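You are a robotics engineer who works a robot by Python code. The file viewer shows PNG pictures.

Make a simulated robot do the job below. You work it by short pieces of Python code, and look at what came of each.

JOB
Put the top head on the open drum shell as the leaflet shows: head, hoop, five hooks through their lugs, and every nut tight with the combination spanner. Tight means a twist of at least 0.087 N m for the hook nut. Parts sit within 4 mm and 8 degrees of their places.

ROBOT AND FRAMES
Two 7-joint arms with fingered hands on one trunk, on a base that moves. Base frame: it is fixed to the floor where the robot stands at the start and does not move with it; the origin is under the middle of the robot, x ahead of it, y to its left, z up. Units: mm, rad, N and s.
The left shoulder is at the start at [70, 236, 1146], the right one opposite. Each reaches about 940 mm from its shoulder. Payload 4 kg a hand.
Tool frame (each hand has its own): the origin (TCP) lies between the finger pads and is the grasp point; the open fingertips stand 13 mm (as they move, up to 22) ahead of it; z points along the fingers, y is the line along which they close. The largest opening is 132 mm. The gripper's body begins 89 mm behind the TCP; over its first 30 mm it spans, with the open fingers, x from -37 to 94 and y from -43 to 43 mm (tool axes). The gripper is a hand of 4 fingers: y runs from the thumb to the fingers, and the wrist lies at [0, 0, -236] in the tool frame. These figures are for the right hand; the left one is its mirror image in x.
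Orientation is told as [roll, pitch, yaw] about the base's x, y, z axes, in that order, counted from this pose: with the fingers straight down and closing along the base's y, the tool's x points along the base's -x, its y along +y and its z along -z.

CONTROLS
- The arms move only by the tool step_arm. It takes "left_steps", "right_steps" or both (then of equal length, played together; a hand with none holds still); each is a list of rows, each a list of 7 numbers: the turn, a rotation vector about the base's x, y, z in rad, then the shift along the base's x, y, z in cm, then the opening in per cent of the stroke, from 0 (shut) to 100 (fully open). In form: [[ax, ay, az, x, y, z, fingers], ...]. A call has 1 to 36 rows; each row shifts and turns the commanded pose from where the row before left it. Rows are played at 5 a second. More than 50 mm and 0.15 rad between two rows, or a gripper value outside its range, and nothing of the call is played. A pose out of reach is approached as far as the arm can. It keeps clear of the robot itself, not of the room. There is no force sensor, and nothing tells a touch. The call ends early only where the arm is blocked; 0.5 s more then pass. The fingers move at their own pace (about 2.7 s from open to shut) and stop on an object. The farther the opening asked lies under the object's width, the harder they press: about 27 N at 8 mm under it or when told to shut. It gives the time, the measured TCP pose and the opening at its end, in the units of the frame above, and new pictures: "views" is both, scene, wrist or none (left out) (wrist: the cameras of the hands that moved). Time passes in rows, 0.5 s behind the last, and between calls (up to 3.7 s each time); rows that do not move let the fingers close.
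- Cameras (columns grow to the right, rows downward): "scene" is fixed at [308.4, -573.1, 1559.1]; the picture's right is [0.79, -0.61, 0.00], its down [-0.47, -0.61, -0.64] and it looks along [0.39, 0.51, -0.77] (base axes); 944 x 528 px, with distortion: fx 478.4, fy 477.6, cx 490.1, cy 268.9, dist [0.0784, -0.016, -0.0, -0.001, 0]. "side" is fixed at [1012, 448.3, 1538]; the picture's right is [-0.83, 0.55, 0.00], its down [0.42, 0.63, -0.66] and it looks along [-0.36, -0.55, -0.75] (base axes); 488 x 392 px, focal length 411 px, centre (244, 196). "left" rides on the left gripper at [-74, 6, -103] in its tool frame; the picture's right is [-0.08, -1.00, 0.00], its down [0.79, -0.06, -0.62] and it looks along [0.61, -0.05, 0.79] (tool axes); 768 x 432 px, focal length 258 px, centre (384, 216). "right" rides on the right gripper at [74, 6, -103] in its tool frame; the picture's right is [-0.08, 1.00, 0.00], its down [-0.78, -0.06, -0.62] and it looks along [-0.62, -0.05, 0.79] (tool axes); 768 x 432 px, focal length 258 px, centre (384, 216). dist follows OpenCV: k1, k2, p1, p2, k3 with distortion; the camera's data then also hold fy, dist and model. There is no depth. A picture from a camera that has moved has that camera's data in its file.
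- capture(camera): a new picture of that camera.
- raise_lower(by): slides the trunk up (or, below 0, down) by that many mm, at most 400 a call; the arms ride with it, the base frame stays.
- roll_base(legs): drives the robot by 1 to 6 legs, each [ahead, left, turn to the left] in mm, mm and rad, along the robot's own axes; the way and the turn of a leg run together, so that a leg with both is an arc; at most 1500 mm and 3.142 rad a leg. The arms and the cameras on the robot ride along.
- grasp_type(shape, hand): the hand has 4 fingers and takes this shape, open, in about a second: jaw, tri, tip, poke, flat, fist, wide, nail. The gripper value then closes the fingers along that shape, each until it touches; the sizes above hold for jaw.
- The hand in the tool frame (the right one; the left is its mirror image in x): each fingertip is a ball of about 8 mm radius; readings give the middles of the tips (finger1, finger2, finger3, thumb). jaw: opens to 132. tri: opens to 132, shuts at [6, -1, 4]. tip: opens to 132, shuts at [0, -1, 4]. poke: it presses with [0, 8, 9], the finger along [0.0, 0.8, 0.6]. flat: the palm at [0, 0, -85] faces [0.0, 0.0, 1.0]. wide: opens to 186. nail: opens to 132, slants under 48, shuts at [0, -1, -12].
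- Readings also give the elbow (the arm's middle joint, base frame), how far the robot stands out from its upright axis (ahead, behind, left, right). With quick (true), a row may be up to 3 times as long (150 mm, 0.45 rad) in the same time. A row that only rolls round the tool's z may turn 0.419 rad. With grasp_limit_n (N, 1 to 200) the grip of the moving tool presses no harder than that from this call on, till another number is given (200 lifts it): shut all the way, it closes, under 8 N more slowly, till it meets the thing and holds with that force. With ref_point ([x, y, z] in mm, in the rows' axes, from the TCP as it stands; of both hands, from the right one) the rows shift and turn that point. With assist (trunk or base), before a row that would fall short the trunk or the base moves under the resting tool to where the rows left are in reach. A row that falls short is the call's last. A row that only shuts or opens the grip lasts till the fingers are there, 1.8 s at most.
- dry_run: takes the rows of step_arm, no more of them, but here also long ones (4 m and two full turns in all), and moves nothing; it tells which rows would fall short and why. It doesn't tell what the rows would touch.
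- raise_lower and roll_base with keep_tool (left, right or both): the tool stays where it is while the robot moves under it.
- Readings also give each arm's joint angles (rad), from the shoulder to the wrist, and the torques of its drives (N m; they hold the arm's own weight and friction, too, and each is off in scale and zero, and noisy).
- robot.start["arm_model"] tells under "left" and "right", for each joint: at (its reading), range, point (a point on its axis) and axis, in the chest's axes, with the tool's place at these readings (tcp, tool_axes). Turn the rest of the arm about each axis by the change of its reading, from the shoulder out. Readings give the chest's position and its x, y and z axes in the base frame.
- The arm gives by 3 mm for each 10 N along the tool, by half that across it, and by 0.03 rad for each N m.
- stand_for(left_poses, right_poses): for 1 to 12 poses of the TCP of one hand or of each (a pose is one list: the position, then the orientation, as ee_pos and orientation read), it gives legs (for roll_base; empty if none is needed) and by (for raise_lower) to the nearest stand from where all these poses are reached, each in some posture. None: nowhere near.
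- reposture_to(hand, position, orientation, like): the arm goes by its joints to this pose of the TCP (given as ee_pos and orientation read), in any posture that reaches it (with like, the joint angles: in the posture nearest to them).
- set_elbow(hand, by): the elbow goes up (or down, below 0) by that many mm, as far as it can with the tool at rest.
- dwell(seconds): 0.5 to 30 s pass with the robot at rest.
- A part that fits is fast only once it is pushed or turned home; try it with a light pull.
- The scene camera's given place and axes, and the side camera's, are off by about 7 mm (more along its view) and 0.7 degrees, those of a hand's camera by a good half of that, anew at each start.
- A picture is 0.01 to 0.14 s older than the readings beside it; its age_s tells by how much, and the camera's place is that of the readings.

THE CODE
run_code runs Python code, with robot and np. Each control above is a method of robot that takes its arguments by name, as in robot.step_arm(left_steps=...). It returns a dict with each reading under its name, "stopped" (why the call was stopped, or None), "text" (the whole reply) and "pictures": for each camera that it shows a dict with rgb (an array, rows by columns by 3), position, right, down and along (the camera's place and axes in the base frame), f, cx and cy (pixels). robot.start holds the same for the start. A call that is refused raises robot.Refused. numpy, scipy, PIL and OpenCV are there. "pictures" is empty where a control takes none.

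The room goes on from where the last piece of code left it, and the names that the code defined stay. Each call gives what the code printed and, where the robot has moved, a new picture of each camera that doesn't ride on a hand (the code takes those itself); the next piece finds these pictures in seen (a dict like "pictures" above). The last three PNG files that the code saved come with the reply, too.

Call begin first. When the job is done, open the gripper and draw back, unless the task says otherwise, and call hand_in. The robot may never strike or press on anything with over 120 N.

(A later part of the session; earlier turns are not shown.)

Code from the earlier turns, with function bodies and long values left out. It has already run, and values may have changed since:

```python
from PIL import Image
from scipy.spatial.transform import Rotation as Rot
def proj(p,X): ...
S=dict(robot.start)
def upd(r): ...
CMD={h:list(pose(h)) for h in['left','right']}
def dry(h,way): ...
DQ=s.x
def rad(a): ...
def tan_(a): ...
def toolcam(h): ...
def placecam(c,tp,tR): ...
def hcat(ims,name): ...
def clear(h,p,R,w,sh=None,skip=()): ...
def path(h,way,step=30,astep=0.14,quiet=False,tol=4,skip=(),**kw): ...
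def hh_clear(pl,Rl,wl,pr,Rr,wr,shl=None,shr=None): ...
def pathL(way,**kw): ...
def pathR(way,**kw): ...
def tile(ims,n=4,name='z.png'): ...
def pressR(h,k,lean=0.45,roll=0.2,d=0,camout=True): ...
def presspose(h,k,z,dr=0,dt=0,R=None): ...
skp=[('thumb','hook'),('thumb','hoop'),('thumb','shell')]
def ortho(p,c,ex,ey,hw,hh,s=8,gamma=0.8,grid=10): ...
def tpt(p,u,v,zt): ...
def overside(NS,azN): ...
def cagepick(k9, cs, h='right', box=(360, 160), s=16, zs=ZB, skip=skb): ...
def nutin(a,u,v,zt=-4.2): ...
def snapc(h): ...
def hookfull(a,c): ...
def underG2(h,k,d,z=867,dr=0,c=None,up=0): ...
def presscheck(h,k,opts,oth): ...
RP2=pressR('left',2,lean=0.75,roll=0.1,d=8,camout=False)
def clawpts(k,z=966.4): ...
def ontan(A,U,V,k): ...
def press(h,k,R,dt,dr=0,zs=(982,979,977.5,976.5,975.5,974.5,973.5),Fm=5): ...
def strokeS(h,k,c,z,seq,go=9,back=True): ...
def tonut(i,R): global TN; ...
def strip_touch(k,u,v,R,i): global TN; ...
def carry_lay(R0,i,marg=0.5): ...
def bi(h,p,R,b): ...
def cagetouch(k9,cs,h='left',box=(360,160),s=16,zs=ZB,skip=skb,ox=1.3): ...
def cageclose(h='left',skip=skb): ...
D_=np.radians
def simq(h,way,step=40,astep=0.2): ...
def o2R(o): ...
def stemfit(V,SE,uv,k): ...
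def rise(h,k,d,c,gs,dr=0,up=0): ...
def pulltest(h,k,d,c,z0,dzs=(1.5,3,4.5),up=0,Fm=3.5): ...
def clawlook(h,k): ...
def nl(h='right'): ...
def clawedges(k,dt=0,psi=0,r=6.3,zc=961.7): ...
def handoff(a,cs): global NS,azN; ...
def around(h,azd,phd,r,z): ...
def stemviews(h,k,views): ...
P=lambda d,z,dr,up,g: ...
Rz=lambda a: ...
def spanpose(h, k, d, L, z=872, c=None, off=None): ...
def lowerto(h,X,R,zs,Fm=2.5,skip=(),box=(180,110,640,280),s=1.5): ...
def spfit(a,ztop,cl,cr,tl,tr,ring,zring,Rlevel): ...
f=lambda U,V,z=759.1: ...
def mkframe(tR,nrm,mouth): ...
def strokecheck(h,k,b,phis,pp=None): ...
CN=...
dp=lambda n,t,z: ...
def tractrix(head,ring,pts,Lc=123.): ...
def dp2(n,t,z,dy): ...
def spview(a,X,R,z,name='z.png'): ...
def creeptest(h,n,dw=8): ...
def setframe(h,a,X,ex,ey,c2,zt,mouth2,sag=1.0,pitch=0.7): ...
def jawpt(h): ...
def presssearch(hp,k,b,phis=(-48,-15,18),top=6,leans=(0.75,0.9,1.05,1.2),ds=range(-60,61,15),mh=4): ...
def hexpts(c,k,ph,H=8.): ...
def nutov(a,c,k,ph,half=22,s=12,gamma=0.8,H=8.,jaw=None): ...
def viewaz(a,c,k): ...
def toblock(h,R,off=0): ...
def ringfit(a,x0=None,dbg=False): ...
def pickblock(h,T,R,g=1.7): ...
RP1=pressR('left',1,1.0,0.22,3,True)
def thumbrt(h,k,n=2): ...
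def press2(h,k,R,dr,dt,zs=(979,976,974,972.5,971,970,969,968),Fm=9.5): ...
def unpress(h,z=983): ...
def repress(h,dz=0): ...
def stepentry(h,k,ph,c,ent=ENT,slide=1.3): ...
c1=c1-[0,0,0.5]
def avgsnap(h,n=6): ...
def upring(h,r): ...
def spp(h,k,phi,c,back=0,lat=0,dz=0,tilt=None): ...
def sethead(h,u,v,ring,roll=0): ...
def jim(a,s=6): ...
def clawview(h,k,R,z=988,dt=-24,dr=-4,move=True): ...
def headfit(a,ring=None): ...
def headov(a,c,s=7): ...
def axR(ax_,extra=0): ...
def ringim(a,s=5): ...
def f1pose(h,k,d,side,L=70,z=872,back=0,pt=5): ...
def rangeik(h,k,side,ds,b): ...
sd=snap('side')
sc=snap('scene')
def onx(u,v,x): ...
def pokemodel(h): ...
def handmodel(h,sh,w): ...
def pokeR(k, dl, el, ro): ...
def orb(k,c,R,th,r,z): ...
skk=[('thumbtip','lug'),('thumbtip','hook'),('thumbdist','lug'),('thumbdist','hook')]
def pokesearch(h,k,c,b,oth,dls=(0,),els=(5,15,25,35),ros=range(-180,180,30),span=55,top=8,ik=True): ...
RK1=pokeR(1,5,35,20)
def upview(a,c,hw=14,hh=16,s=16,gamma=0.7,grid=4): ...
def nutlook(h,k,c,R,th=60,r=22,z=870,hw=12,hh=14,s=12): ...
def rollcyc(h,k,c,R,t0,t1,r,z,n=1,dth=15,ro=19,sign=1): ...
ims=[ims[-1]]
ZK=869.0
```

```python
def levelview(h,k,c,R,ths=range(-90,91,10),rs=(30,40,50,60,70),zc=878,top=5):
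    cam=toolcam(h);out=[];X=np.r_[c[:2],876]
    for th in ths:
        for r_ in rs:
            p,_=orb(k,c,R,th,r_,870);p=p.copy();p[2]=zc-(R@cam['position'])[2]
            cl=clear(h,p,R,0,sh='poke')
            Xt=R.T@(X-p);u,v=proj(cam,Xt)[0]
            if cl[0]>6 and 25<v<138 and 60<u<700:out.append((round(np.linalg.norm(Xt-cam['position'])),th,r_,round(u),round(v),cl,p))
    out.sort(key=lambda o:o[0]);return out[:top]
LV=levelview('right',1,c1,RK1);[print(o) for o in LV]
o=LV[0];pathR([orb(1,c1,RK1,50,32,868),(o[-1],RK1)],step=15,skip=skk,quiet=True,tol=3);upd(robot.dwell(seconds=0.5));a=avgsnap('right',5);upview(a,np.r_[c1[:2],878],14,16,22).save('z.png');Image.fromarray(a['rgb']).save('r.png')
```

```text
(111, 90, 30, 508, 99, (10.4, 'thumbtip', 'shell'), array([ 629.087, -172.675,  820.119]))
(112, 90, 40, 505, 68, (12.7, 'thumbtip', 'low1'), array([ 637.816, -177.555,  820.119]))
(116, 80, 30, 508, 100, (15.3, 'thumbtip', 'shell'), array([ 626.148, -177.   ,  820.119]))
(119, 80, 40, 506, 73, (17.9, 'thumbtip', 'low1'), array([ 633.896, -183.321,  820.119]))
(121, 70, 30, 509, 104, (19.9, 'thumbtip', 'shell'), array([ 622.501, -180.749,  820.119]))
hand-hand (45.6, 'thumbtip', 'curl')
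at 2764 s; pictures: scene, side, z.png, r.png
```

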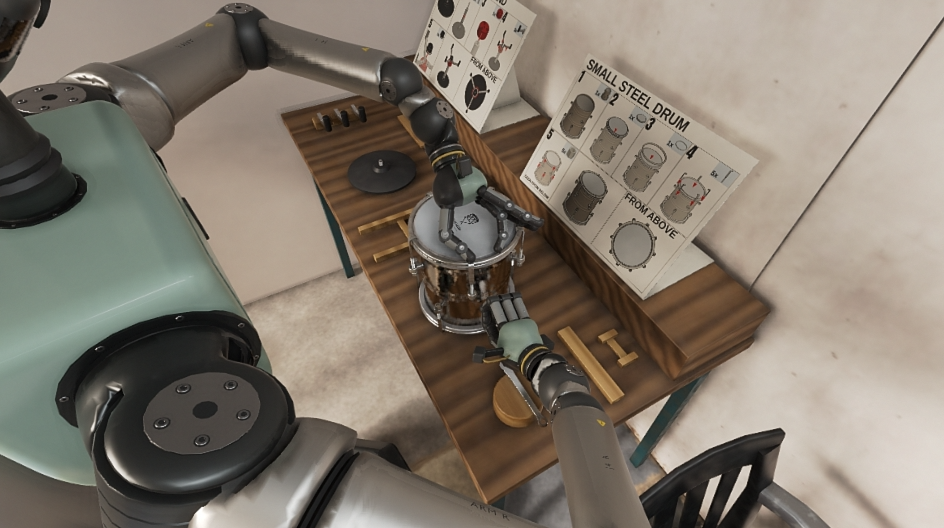

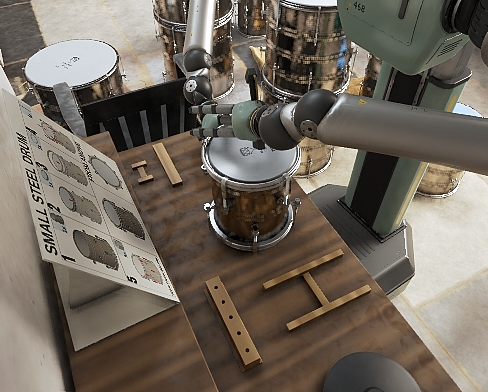

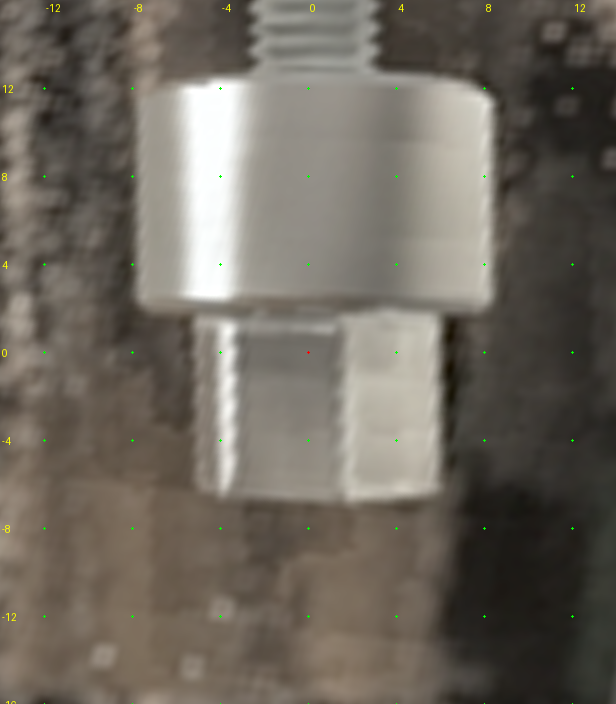

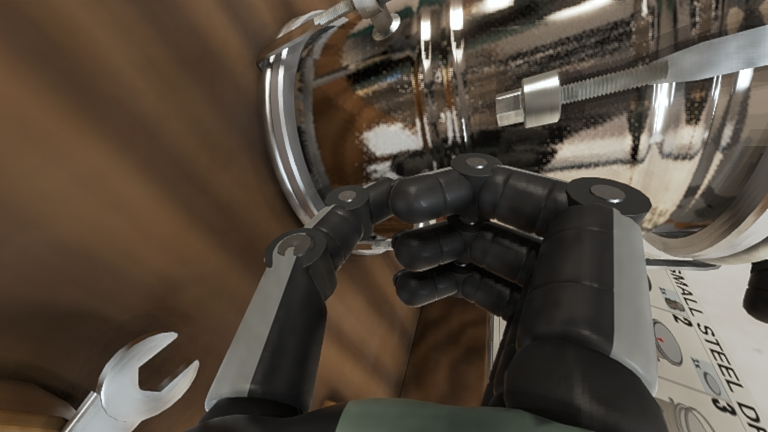

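```python
def levelshot(h,k,c,R,p,via=None,s=16,n=4):
    path(h,([via] if via else [])+[(p,R)],step=20,skip=skk,quiet=True,tol=3);upd(robot.dwell(seconds=0.5));a=avgsnap(h,n);return upview(a,np.r_[c[:2],879],12,15,s)
PL1=LV[0][-1];via=orb(1,c1,RK1,70,26,866)
ims=[upview(a,np.r_[c1[:2],879],12,15,16)]
for z_,r_ in[(869.6,10.4),(870.0,10.2)]:
    path('right',[via],step=20,skip=skk,quiet=True,tol=3);rollcyc('right',1,c1,RK1,-60,70,r_,z_,n=2);ims.append(levelshot('right',1,c1,RK1,PL1,via))
hcat(ims,'z.png')
```

```text
at 2781 s; pictures: scene, side, z.png
```

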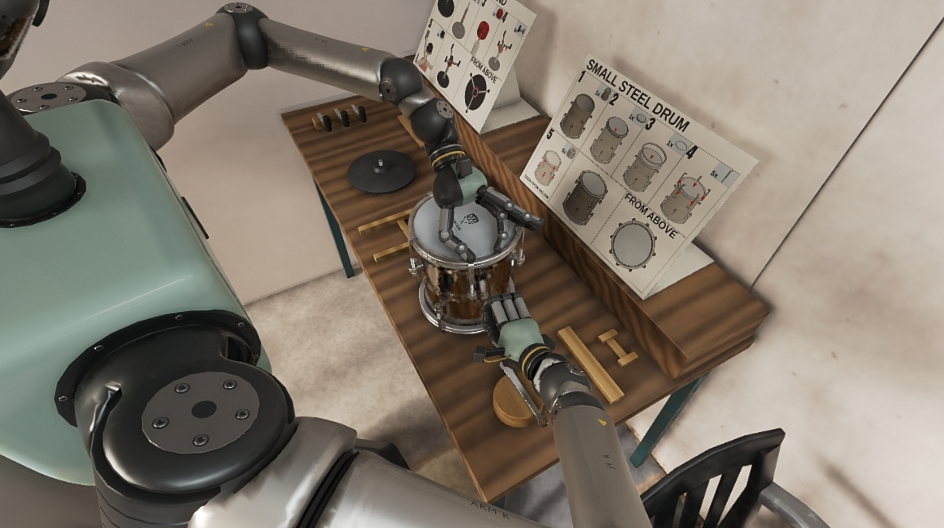

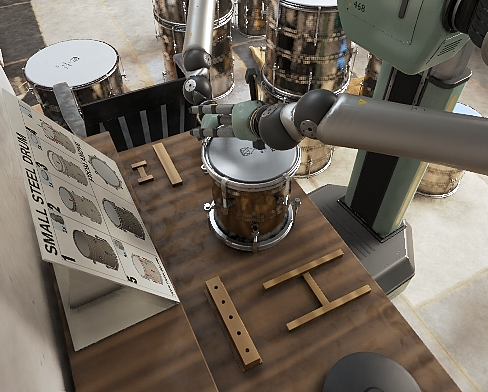

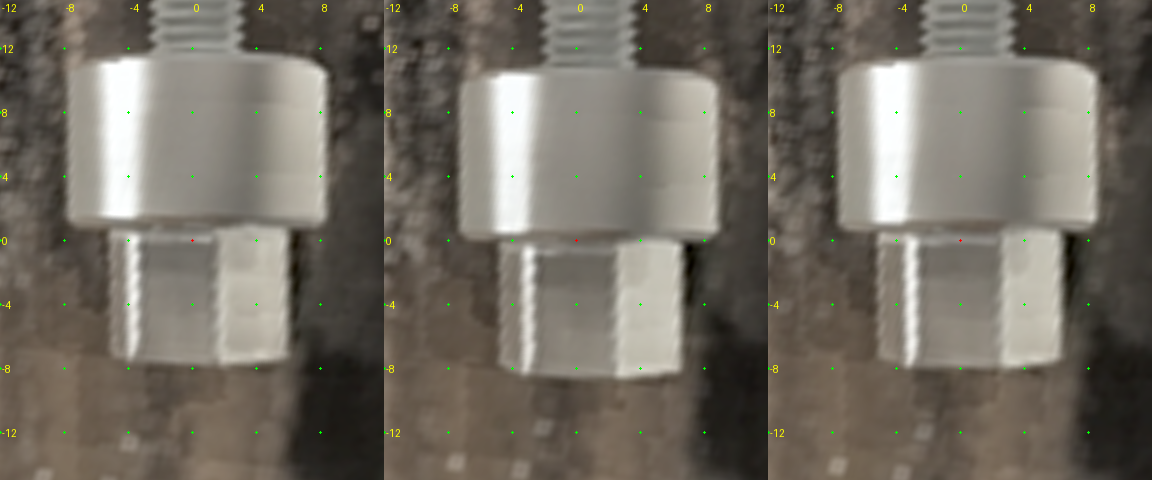

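```python
ims=[ims[-1]]
for t0_,t1_ in[(-40,10),(-15,40)]:
    path('right',[via,orb(1,c1,RK1,40,20,870),orb(1,c1,RK1,t1_,20,870)],step=20,skip=skk,quiet=True,tol=3);rollcyc('right',1,c1,RK1,t0_,t1_,10.2,870,n=1,dth=10);path('right',[orb(1,c1,RK1,45,22,868)],step=20,skip=skk,quiet=True,tol=3);ims.append(levelshot('right',1,c1,RK1,PL1,via))
hcat(ims,'z.png')
```

```text
at 2794 s; pictures: scene, side, z.png
```

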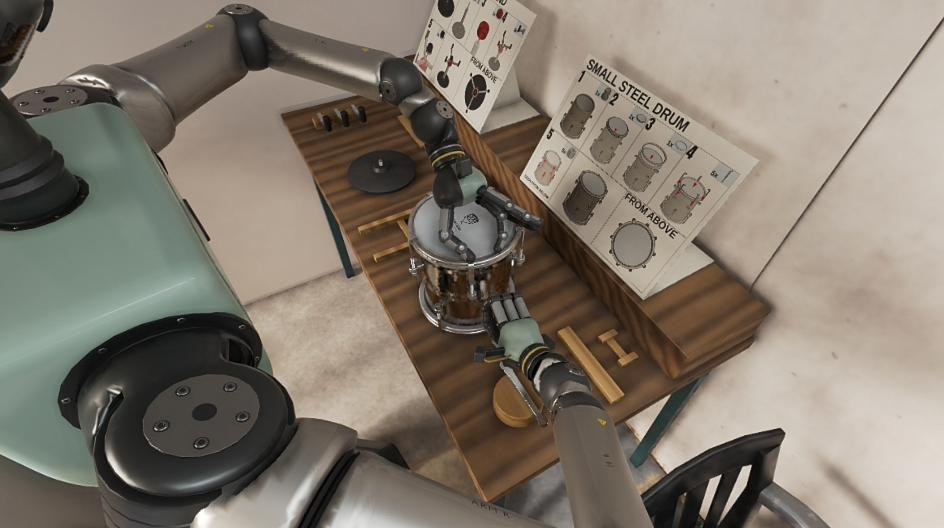

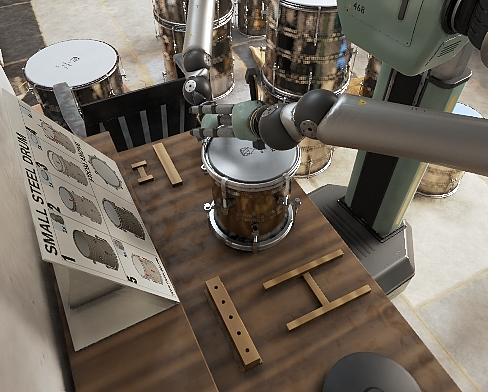

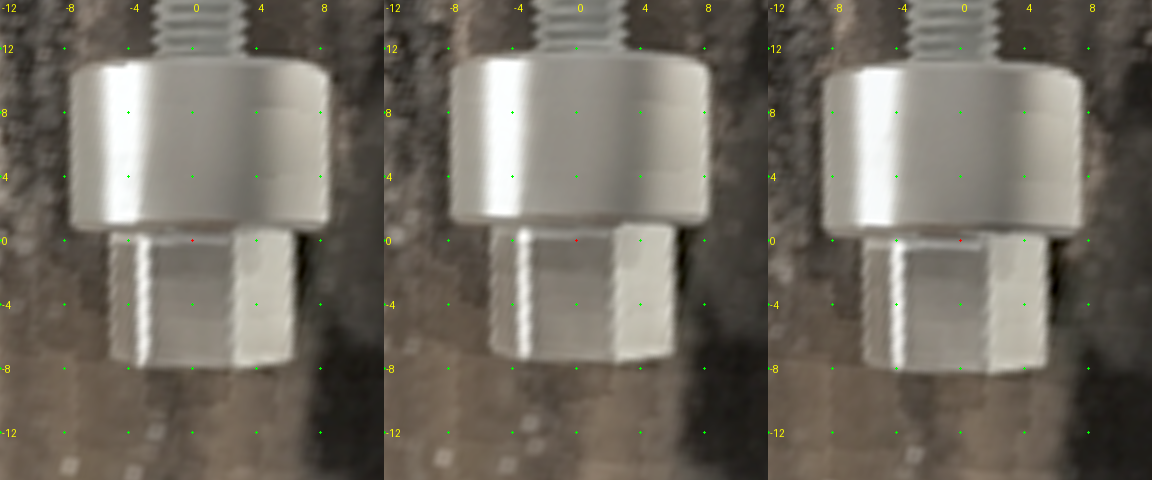

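```python
unpress('left');a,im=clawview('left',1,RP1);im.save('z.png');print(np.round(a['tp']-CMD['left'][0],1))
print(np.round(RP2,2));
RP2b=pressR('left',2,.75,.1,30,True)
for RPx in (RP2,RP2b):
    print('press',bi('left',*presspose('left',2,975,R=RPx),(152,-121.8,0,1200)))
pokesearch('right',2,CN[2],(152,-121.8,0,1200),presspose('left',2,972,R=RP2b),dls=(-30,-15,0),els=(15,25,35),top=14)
```

```text
[-1.3 -1.4  0.5]
[[ 0.57 -0.68  0.46]
 [-0.46 -0.73 -0.51]
 [ 0.68  0.07 -0.73]]
press (0.43, 4, (53, 'shell'), [1.5, 0.6, -1.4, 2.1, -1.0, -0.4, 0.6])
press (0.41, 3, (53, 'shell'), [2.2, 0.2, -2.2, 2.1, -1.0, -0.4, -1.6])
((12.1, 'thumbtip', 'shell'), (33.1, 'thumbdist', 'curl'), -15, 35, 0) z [-0.43  0.82 -0.37] (0.46, 5, (44, 'leaflet'), [1.4, 0.2, -2.0, 0.6, -1.0, 1.4, 0.2])
((11.1, 'curl', 'hook2'), (32.8, 'thumbdist', 'curl'), -15, 35, -30) z [-0.03  0.96 -0.28] (0.91, 5, (75, 'lug2'), [1.1, 0.7, -1.4, 1.4, -0.6, 0.8, 0.3])
((10.7, 'curl', 'hook2'), (32.9, 'thumbtip', 'curl'), 0, 35, -30) z [-0.28  0.92 -0.28] (0.72, 5, (54, 'leaflet'), [1.3, 0.5, -1.7, 1.0, -0.7, 1.2, 0.1])
((10.6, 'curl', 'lug2'), (47.2, 'thumbdist', 'curl'), 0, 35, -60) z [ 0.06  1.   -0.03] (0.87, 5, (70, 'nutrest'), [0.8, 0.7, -1.1, 1.3, -0.6, 0.8, -0.2])
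((9.3, 'curl', 'hook2'), (40.1, 'thumbdist', 'curl'), 0, 25, -60) z [ 0.07  0.99 -0.15] (0.92, 5, (75, 'lug2'), [0.8, 0.7, -1.2, 1.4, -0.5, 0.7, -0.2])
((8.6, 'thumbtip', 'shell'), (31.0, 'thumbdist', 'curl'), -30, 35, 0) z [-0.21  0.91 -0.37] (0.67, 3, (74, 'lug2'), [1.4, 0.6, -1.9, 1.3, -0.3, 1.0, 0.9])
((8.1, 'curl', 'shell'), (31.2, 'thumbdist', 'curl'), -30, 35, -30) z [ 0.22  0.94 -0.28] (0.88, 4, (70, 'flange'), [0.8, 0.8, -1.1, 1.6, -0.5, 0.4, 0.4])
((7.0, 'curl', 'hook2'), (20.4, 'thumbdist', 'curl'), -15, 25, 0) z [-0.4   0.75 -0.53] (0.52, 5, (65, 'hook2'), [1.5, 0.3, -1.9, 0.9, -0.9, 1.2, 0.3])
((6.3, 'wrist', 'leaflet'), (20.3, 'thumbtip', 'curl'), 0, 25, 0) z [-0.58  0.62 -0.53] (0.21, 3, (39, 'leaflet'), [1.5, 0.1, -2.4, 0.7, -0.4, 1.6, 0.6])
((5.7, 'curl', 'hook2'), (19.6, 'thumbtip', 'curl'), -15, 25, -30) z [-0.    0.9  -0.43] (0.79, 5, (69, 'flange'), [1.1, 0.8, -1.4, 1.5, -0.7, 0.6, 0.2])
((5.3, 'curl', 'hook2'), (19.7, 'thumbtip', 'curl'), 0, 25, -30) z [-0.24  0.87 -0.43] (0.79, 5, (71, 'hook2'), [1.4, 0.6, -1.7, 1.2, -0.7, 1.0, 0.1])
((5.1, 'curl', 'shell'), (44.2, 'thumbdist', 'curl'), -15, 35, -60) z [ 0.32  0.95 -0.03] (0.92, 4, (57, 'low1'), [0.6, 0.8, -1.1, 1.6, -0.1, 0.6, 0.0])
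((4.7, 'curl', 'flange'), (18.9, 'thumbdist', 'curl'), -30, 25, 0) z [-0.19  0.83 -0.53] (0.62, 5, (65, 'hook2'), [1.3, 0.6, -1.6, 1.3, -0.8, 0.8, 0.6])
((4.4, 'curl', 'hook2'), (35.5, 'thumbdist', 'curl'), 0, 15, -60) z [ 0.1   0.96 -0.26] (0.94, 5, (73, 'lug2'), [0.9, 0.8, -1.2, 1.5, -0.5, 0.6, -0.3])
at 2796 s; pictures: scene, side, z.png
```

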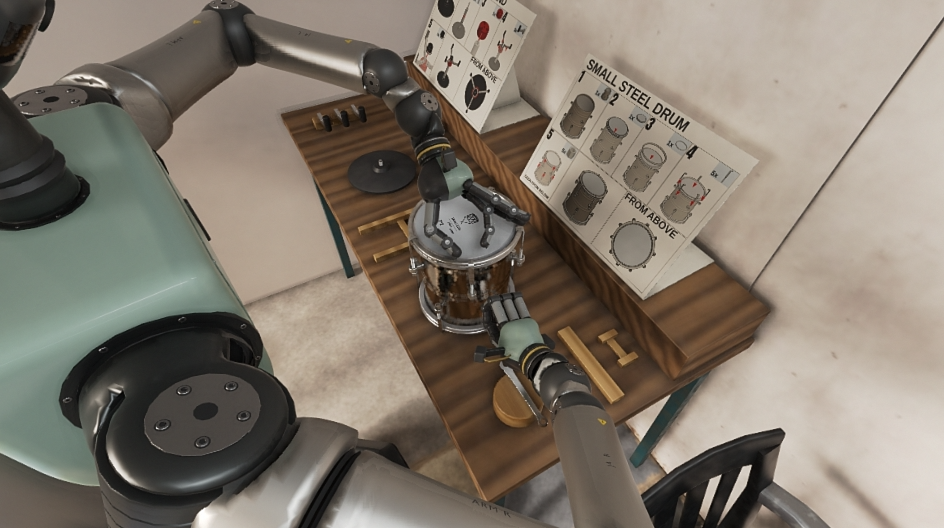

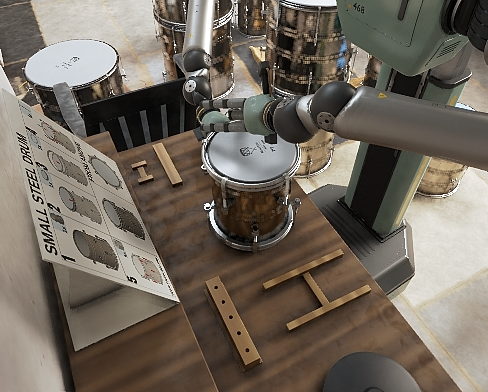

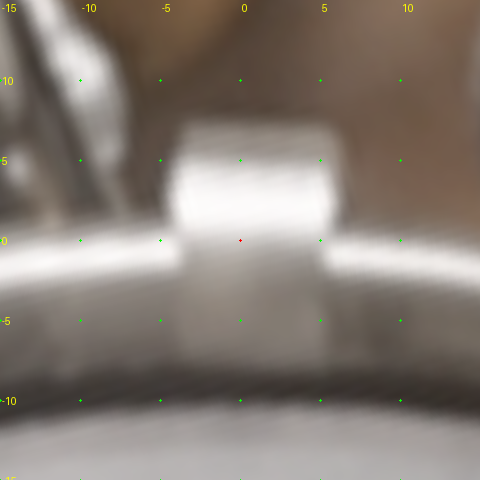

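```python
RK2=pokeR(2,-10,35,-25);c2=CN[2].copy()
print([hh_clear(*presspose('left',2,972,R=RP2),32,*orb(2,c2,RK2,t,10,869.5),0,'tip','poke') for t in(-70,0,60)],[clear('right',*orb(2,c2,RK2,t,10,869.5),0,skip=skk) for t in(-70,0,60)])
wayR=[orb(1,c1,RK1,60,50,860),(np.array([690,-215,870.]),RK2),orb(2,c2,RK2,-10,40,868)]
wayL=[presspose('left',1,1025,dr=-30,R=RP1),presspose('left',2,1030,dr=-30,R=RP2),presspose('left',2,995,dt=-24,dr=-4,R=RP2)]
print(simq('right',wayR),simq('left',wayL))
pathR(wayR,step=25,skip=skk,quiet=True);pathL(wayL,step=30,skip=skp,quiet=True)
a,im=clawview('left',2,RP2);print(np.round(a['tp']-CMD['left'][0],1));Image.fromarray(a['rgb']).save('l.png');b=avgsnap('right',3);Image.fromarray(b['rgb']).save('r.png');hcat([im,upview(b,np.r_[c2[:2],876])],'z.png')
```

```text
[(27.8, 'fintip', 'curl'), (32.9, 'fintip', 'curl'), (28.7, 'thumbtip', 'curl')] [(10.3, 'thumbtip', 'shell'), (16.1, 'curl', 'hook2'), (7.1, 'curl', 'hook2')]
((0.52, 3, 6), (55, 'block', 24), array([ 1.38,  0.61, -1.97,  1.15, -0.08,  1.1 ,  0.65])) ((0.32, 4, 13), (61, 'shell', 24), array([ 1.98,  0.53, -1.92,  2.15, -0.72, -0.31,  0.84]))
hand-hand (68.1, 'sparetip', 'curl')
hand-hand (71.8, 'thumbtip', 'curl')
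[-0.7 -2.3 -0.9]
at 2805 s; pictures: scene, side, l.png, r.png, z.png
```

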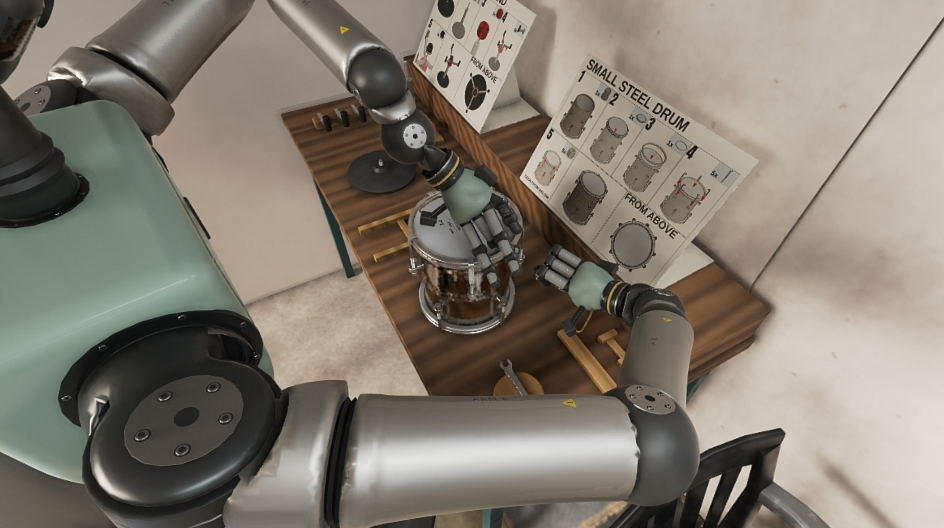

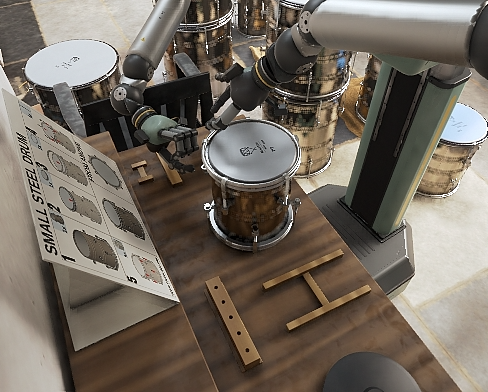

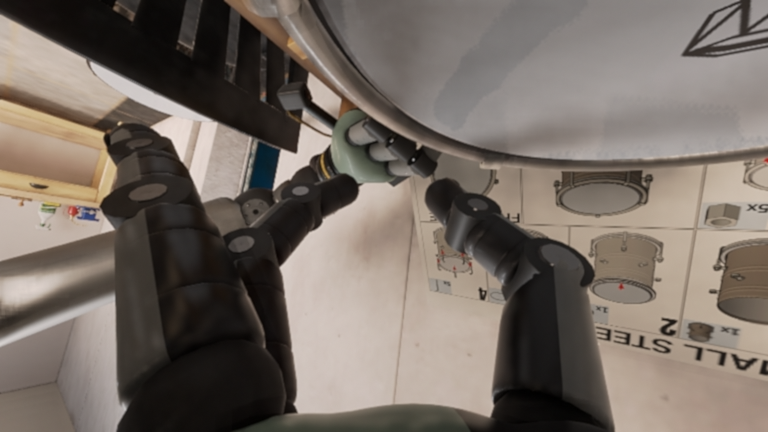

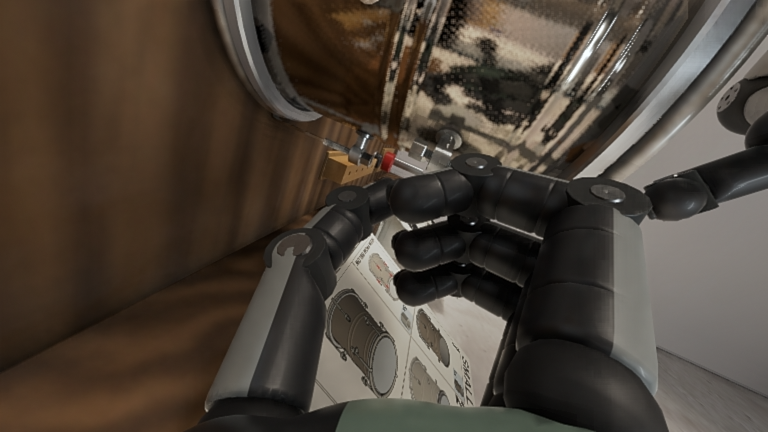

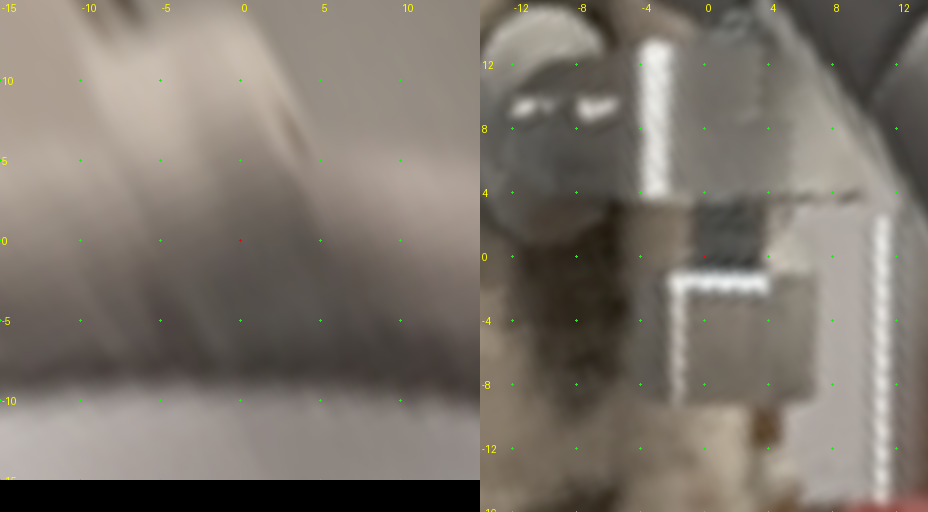

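```python
Rm_=pressR('left',2,.75,.1,0,False)@Rot.from_euler('z',0).as_matrix()
def interpR(Ra,Rb,f):return Rot.from_rotvec(Rot.from_matrix(Rb@Ra.T).as_rotvec()*f).as_matrix()@Ra
print(np.round(Rot.from_matrix(RP2.T@RP2b).as_rotvec(),2))
wayL=[presspose('left',2,1060,dr=-40,R=RP2),presspose('left',2,1060,dr=-40,R=interpR(RP2,RP2b,.5)),presspose('left',2,1050,dr=-30,R=RP2b),presspose('left',2,995,dt=-24,dr=-4,R=RP2b)]
print(simq('left',wayL),dry('left',wayL)[:80])
pathL(wayL,step=30,astep=0.149,skip=skp,quiet=True)
a,im=clawview('left',2,RP2b);print(np.round(a['tp']-CMD['left'][0],1),np.round(a['position']-clawpts(2)[2]),S['left_joint angles']);Image.fromarray(a['rgb']).save('l.png');im.save('z.png')
```

```text
[ 0.   -0.66  2.78]
((0.29, 4, 2), (73, 'shell', 24), array([ 2.27,  0.11, -2.14,  2.13, -0.99, -0.37, -1.45])) every row is in reach
left fingertips at the last pose, as now bent (base frame)
hand-hand (73.4, 'thumbtip', 'curl')
[-1.9 -2.8 -1.1] [-37.  14. 147.] [2.332, 0.054, -2.208, 2.143, -0.908, -0.36, -1.396]
at 2812 s; pictures: scene, side, l.png, z.png
```

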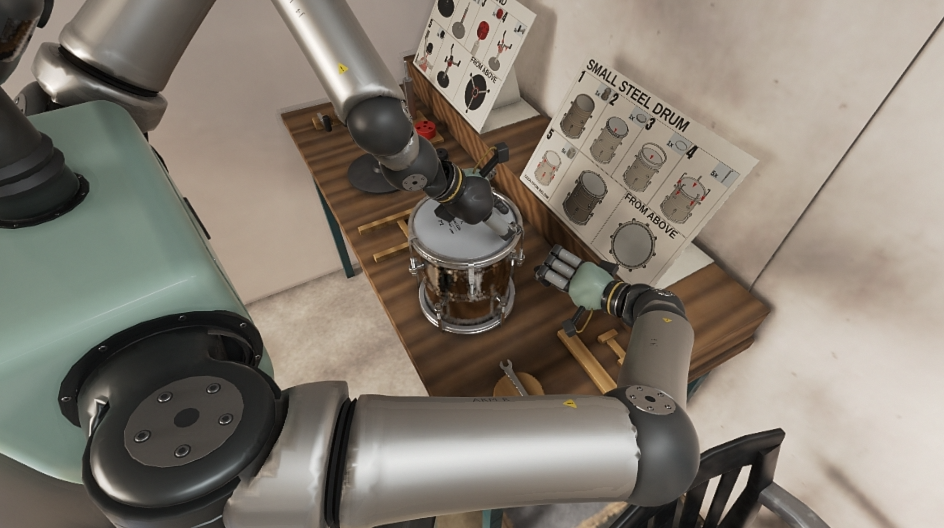

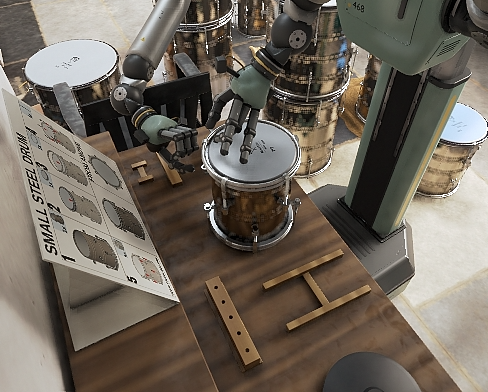

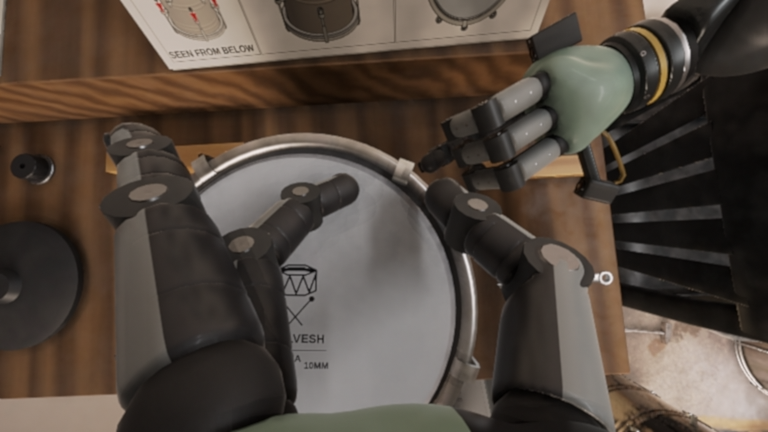

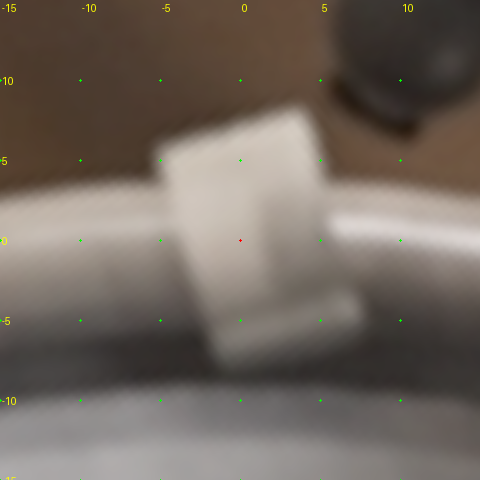

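```python
im0=im
RPa=Rz(D_(12))@RP2b;RPc=Rz(D_(-14))@RP2b
pathL([presspose('left',2,990,dr=0,dt=-2,R=RPa)],step=15,skip=skp,quiet=True);print(thumbrt('left',2))
z_=press2('left',2,RPa,-0.5,-1.5)
path('left',[presspose('left',2,z_,dr=-0.5,dt=-0.5,R=RPc)],step=5,astep=0.06,skip=skp,quiet=True,tol=0);print(thumbrt('left',2))
path('left',[presspose('left',2,984,dr=-0.5,dt=-0.5,R=RPc)],step=4,skip=skp,quiet=True,tol=0)
a,im=clawview('left',2,RP2b,z=990);print(np.round(a['tp']-CMD['left'][0],1));hcat([im0,im],'z.png')
```

```text
hand-hand (69.6, 'thumbtip', 'curl')
[ 99.3  -5.4 990.4]
hover [100.1  -5.1 983.5]
979 [ 0.4 -0.6 -0.6] [ 99.7  -4.9 978.3]
976 [ 3.2 -1.9  0.8] [101.3  -4.1 977.9]
974 [ 1.1 -0.4  9.5] [101.3  -4.3 976.8]
972.5 [ 1.2 -1.1  9.8] [100.8  -4.9 977.5]
[ 99.5  -3.  976.8]
[-0.8 -3.2 -0.2]
at 2821 s; pictures: scene, side, z.png
```

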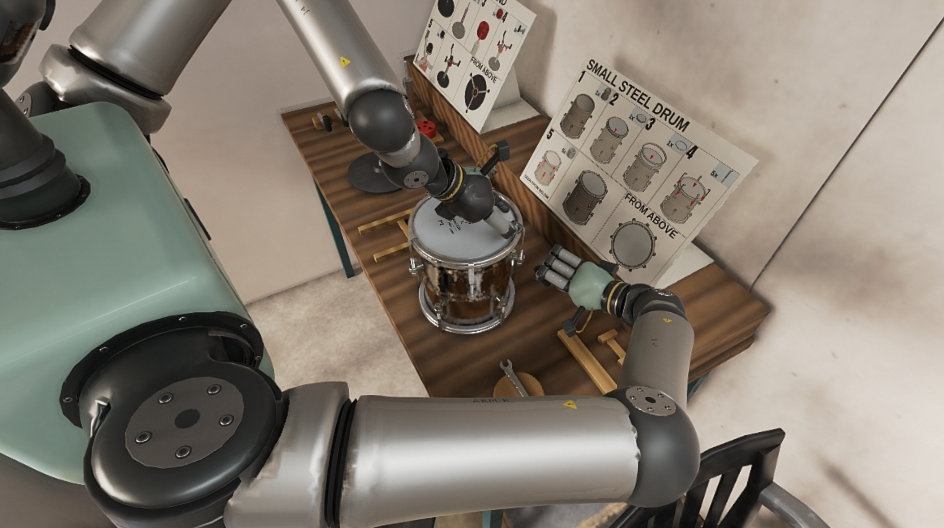

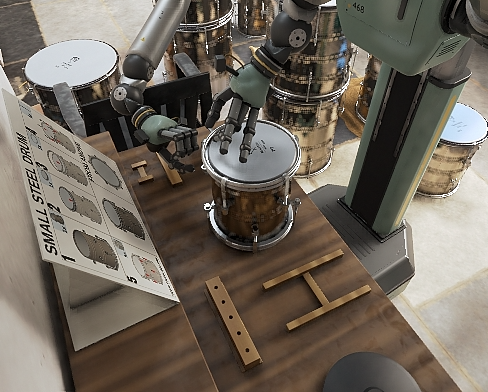

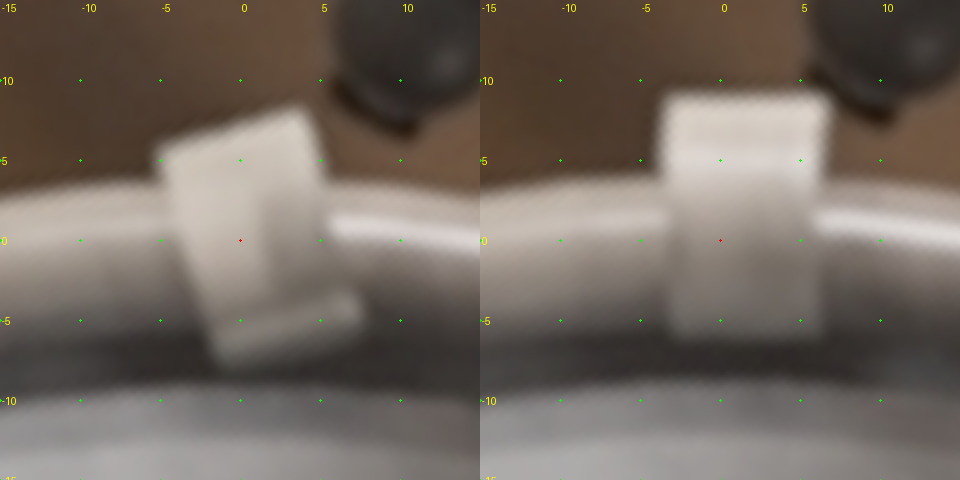

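```python
press2('left',2,RP2b,-1.8,2.0)
def cmdsnap(h,n=3):
    a=avgsnap(h,n);p=placecam(toolcam(h),*CMD[h]);p.update(rgb=a['rgb'],tp=CMD[h][0].copy(),tR=CMD[h][1].copy(),hand=h,meas=a);return p
def lugviews(h,k,c,R,views):
    V=[];ims=[];X=np.r_[c[:2],879.]
    for th,r_,z_ in views:
        path(h,[orb(k,c,R,th,r_,z_)],step=12,skip=skk,quiet=True,tol=2);upd(robot.dwell(seconds=0.5));a=cmdsnap(h);V.append(a);v=a['position']-X
        print('err',np.round(a['meas']['tp']-a['tp'],1),'viewaz',round(viewaz(a,X,k)),'el',round(np.degrees(np.arctan2(v[2],np.hypot(*v[:2])))),'dist',round(np.linalg.norm(v)))
        ims.append(upview(a,X,14,15,16))
    hcat(ims,'z.png');return V
V=lugviews('right',2,c2,RK2,[(10,45,868),(40,45,868),(55,22,868)])
```

```text
hover [ 99.2  -1.5 982.1]
979 [-0.7  1.6  1.7] [ 98.8  -1.1 979.9]
976 [0.4 2.  4.3] [ 98.7  -0.5 978.3]
974 [0.2 1.5 6.6] [ 98.6  -0.9 977.5]
972.5 [2.  0.7 8.1] [ 98.3  -0.9 978.5]
971 [ 2.2  1.5 12.3] [ 99.2  -0.5 977.7]
err [0.6 1.2 0.7] viewaz -47 el 0 dist 147
err [0.9 1.8 1.1] viewaz -43 el 0 dist 125
err [ 0.8  1.9 -0.2] viewaz -55 el 0 dist 119
at 2830 s; pictures: scene, side, z.png
```

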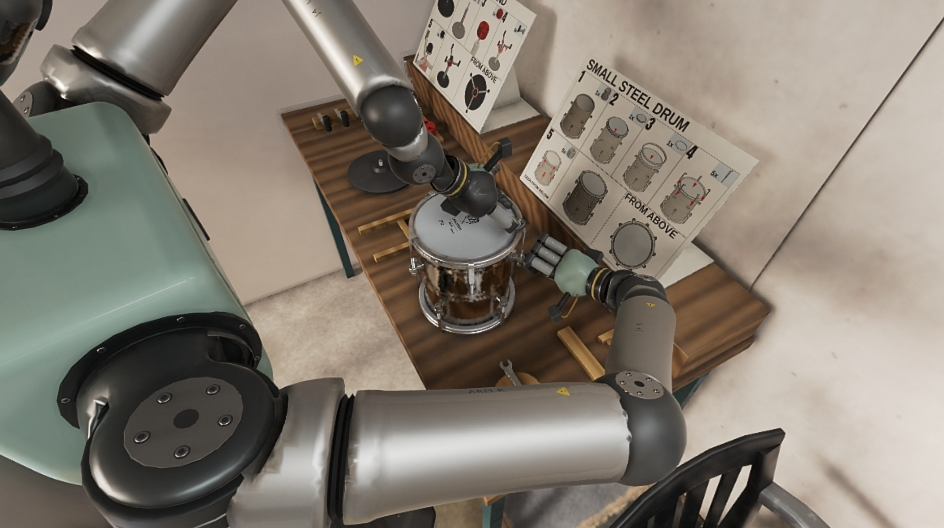

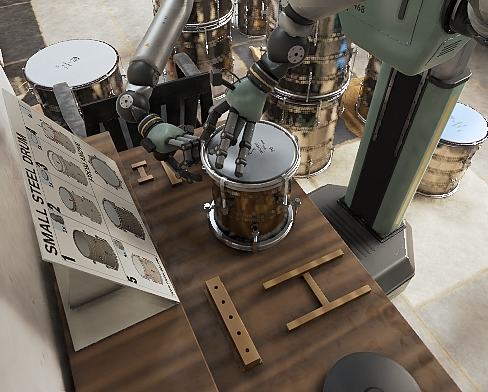

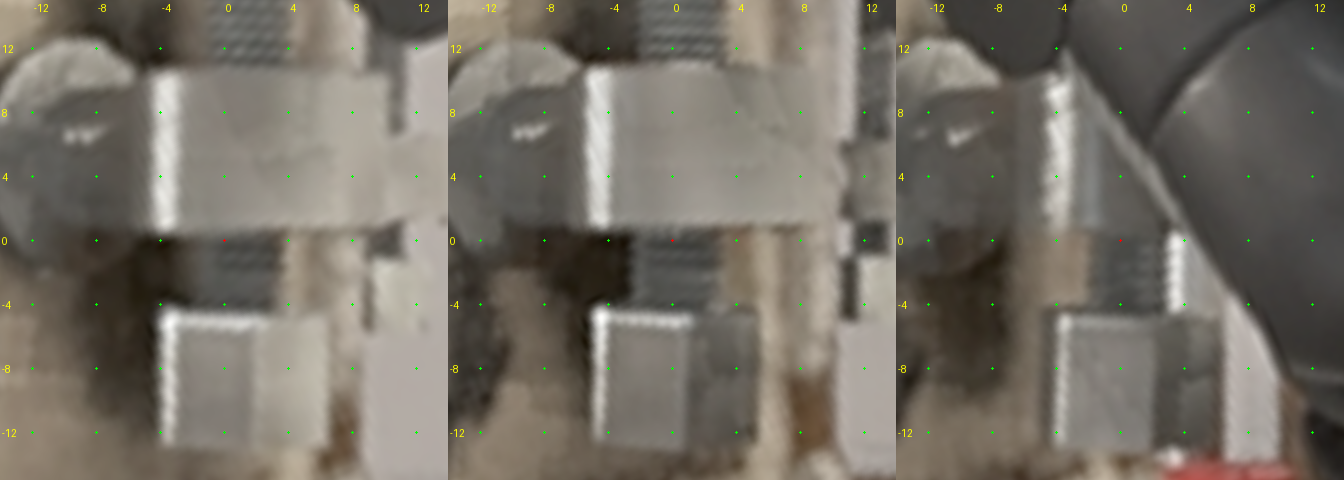

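```python
c2=np.array([727.7,-141.6,871.])
def rollrun(h,k,c,R,t0,t1,r,z,reps,n,look,s=12,zl=879.):
    ims=[]
    for i in range(reps+1):
        if i:
            path(h,[orb(k,c,R,t1,21,z)],step=20,skip=skk,quiet=True,tol=1.5);rollcyc(h,k,c,R,t0,t1,r,z,n=n)
        path(h,[orb(k,c,R,*look)],step=20,skip=skk,quiet=True,tol=1.5);a=avgsnap(h,2);ims.append(upview(a,np.r_[c[:2],zl],12,15,s))
    hcat(ims,'z.png');return a
a=rollrun('right',2,c2,RK2,-70,60,10.9,869.5,3,4,(45,36,868));print(thumbrt('left',2))
```

```text
[ 99.2   0.  977.6]
at 2872 s; pictures: scene, side, z.png
```

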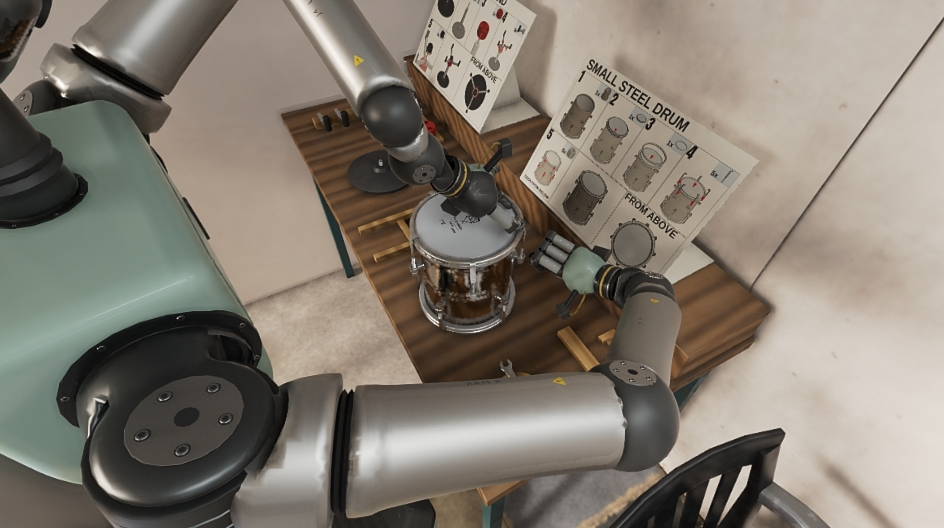

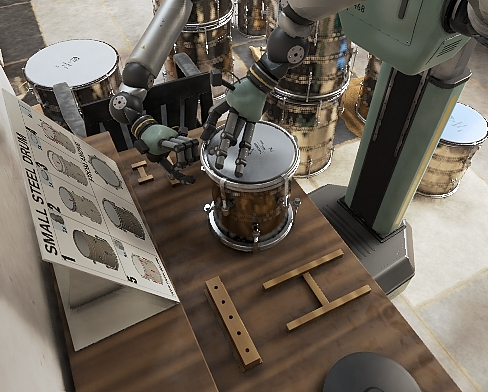

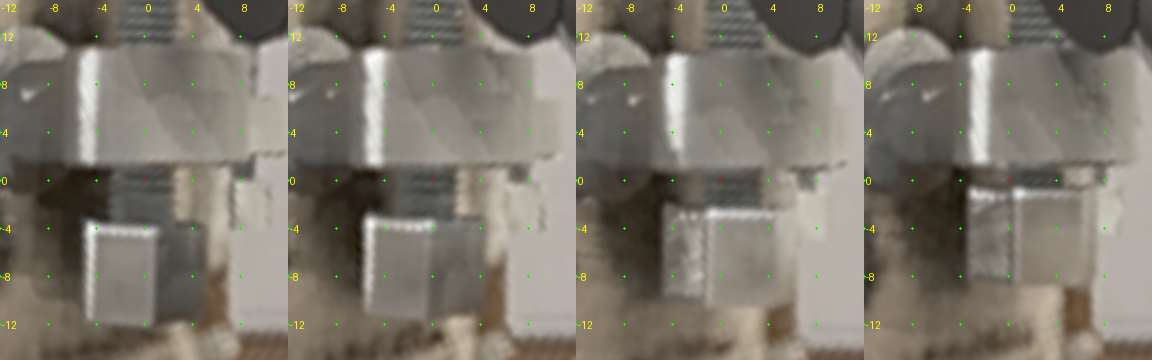

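```python
sc0,sd0=sc,sd
sc1=avgsnap('scene',3);sd1=avgsnap('side',3)
def blink(p0,p1,box,s=6):
    x0,y0,x1,y1=box;g=lambda p:np.array(Image.fromarray(p['rgb'][y0:y1,x0:x1]).convert('L').resize(((x1-x0)*s,(y1-y0)*s),Image.BICUBIC))
    A,B=g(p0),g(p1);return Image.fromarray(np.dstack([A,B,B]))
hcat([blink(sc0,sc1,(400,190,535,340),5),blink(sd0,sd1,(195,115,315,265),5)],'z.png')
```

```text
at 2872 s; pictures: z.png
```

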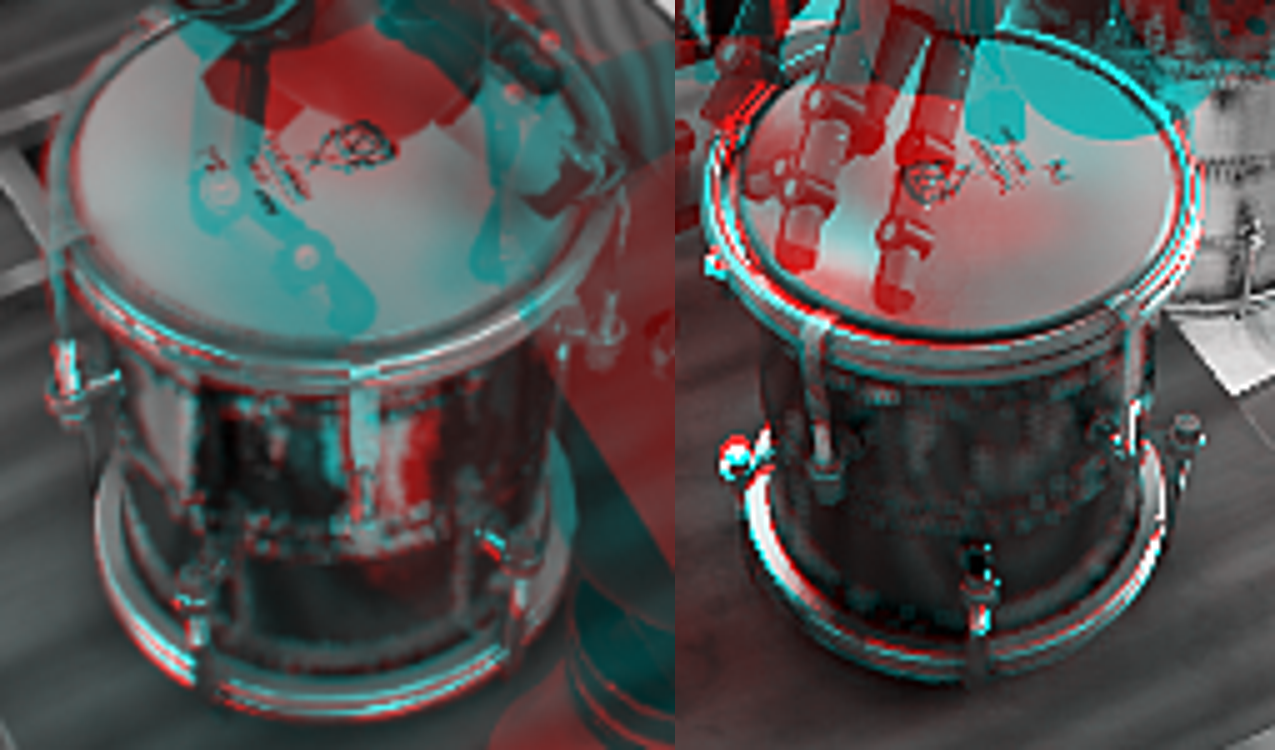

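```python
from scipy.ndimage import gaussian_filter,map_coordinates
from scipy.optimize import minimize
DQ0=DQ.copy();REF=dict(scene=sc0,side=sd0)
def drumpts(cam):
    c=np.r_[DQ0[:2],0];P=[];vd=cam['position']-c;az=np.arctan2(vd[1],vd[0])
    for a_ in az+np.radians(np.arange(-85,86,1.5)):
        for r_,z_ in[(103,742),(102,748),(101,753),(100,758),(97,762),(92,762)]:P.append(c+r_*rad(a_)+[0,0,z_])
    for a_ in np.radians(np.arange(0,360,1.5)):
        for r_,z_ in[(104,960),(101,963),(98,964.5),(95,962),(91,958),(87,956)]:P.append(c+r_*rad(a_)+[0,0,z_])
    for k in range(10):
        a_=DQ0[4]+k*np.pi/5
        if np.cos(a_-az)>-0.1:
            for z_ in(np.arange(882,960,2.) if k%2==0 else np.arange(760,838,2.)):
                for o in np.arange(-10,11,2.):P.append(c+106.2*rad(a_)+o*tan_(az)+[0,0,z_])
    for x in np.arange(-45,46,2.):
        for y in np.arange(-45,46,2.):P.append(c+[x,y,956])
    return np.array(P)
def hp(p):
    g=np.sqrt(p['rgb'].astype(float).mean(2)+10);return gaussian_filter(g,0.7)-gaussian_filter(g,3)
DP={k:drumpts(v) for k,v in REF.items()}
def sampim(I,uv):return map_coordinates(I,[uv[:,1],uv[:,0]],order=3,prefilter=False)
DR={k:sampim(hp(v),proj(v,DP[k])) for k,v in REF.items()}
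def drumfit(setq=True,cams=('scene','side')):
    N={k:avgsnap(k,3) for k in cams};I={k:hp(v) for k,v in N.items()};c=np.r_[DQ0[:2],0]
    def cost(x,ks=cams):
        s=0
        for k in ks:
            Q=(DP[k]-c)@Rz(x[2]/100).T+c+[x[0],x[1],0];d=sampim(I[k],proj(N[k],Q))-DR[k];s+=np.log1p((d/0.15)**2).mean()
        return s
    x0=np.r_[DQ[:2]-DQ0[:2],(DQ[4]-DQ0[4])*100]
    g=min((cost(x0+[a_,b_,c_]),a_,b_,c_) for a_ in(-4,-2,0,2,4) for b_ in(-4,-2,0,2,4) for c_ in(-3,0,3));x0=x0+g[1:]
    f=lambda ks:minimize(lambda x:cost(x,ks),x0,method='Nelder-Mead',options=dict(initial_simplex=x0+np.r_[np.zeros((1,3)),np.eye(3)],xatol=0.03,fatol=1e-4))
    r=f(cams);print('drum shift',np.round(r.x[:2],1),'deg',round(np.degrees(r.x[2]/100),2),'cost',round(r.fun,3),[np.round(f((k,)).x,1) for k in cams])
    if setq:DQ[:2]=DQ0[:2]+r.x[:2];DQ[4]=DQ0[4]+r.x[2]/100
    return r.x
x=drumfit(False)
```

```text
drum shift [2.7 1.9] deg 0.75 cost 3.889 [array([3.1, 0.6, 0.1]), array([2.7, 1.9, 1.4])]
at 2872 s; pictures: none, as the robot has not moved
```

```python
unpress('left');DQ[:2]=DQ0[:2]+[2.8,1.3];DQ[4]=DQ0[4]+D_(0.4)
a,im=clawview('left',2,RP2b,z=990);print(np.round(a['tp']-CMD['left'][0],1));im.save('y.png')
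c2=c2+[3.2,1.7,0]
V=lugviews('right',2,c2,RK2,[(10,45,868),(45,42,868)]);b=V[-1]['meas']
vd=b['position']-c2;vd[2]=0;vd/=np.linalg.norm(vd);ortho(b,np.r_[c2[:2],918],np.cross([0,0,1],vd),np.array([0,0,1.]),25,58,s=7,grid=10).save('x.png')
```

```text
[-0.6 -2.5  0.3]
err [-2.4  3.1  1.1] viewaz -47 el 0 dist 146
err [-0.4  3.6 -0.1] viewaz -45 el 0 dist 120
at 2878 s; pictures: scene, side, y.png, z.png, x.png
```

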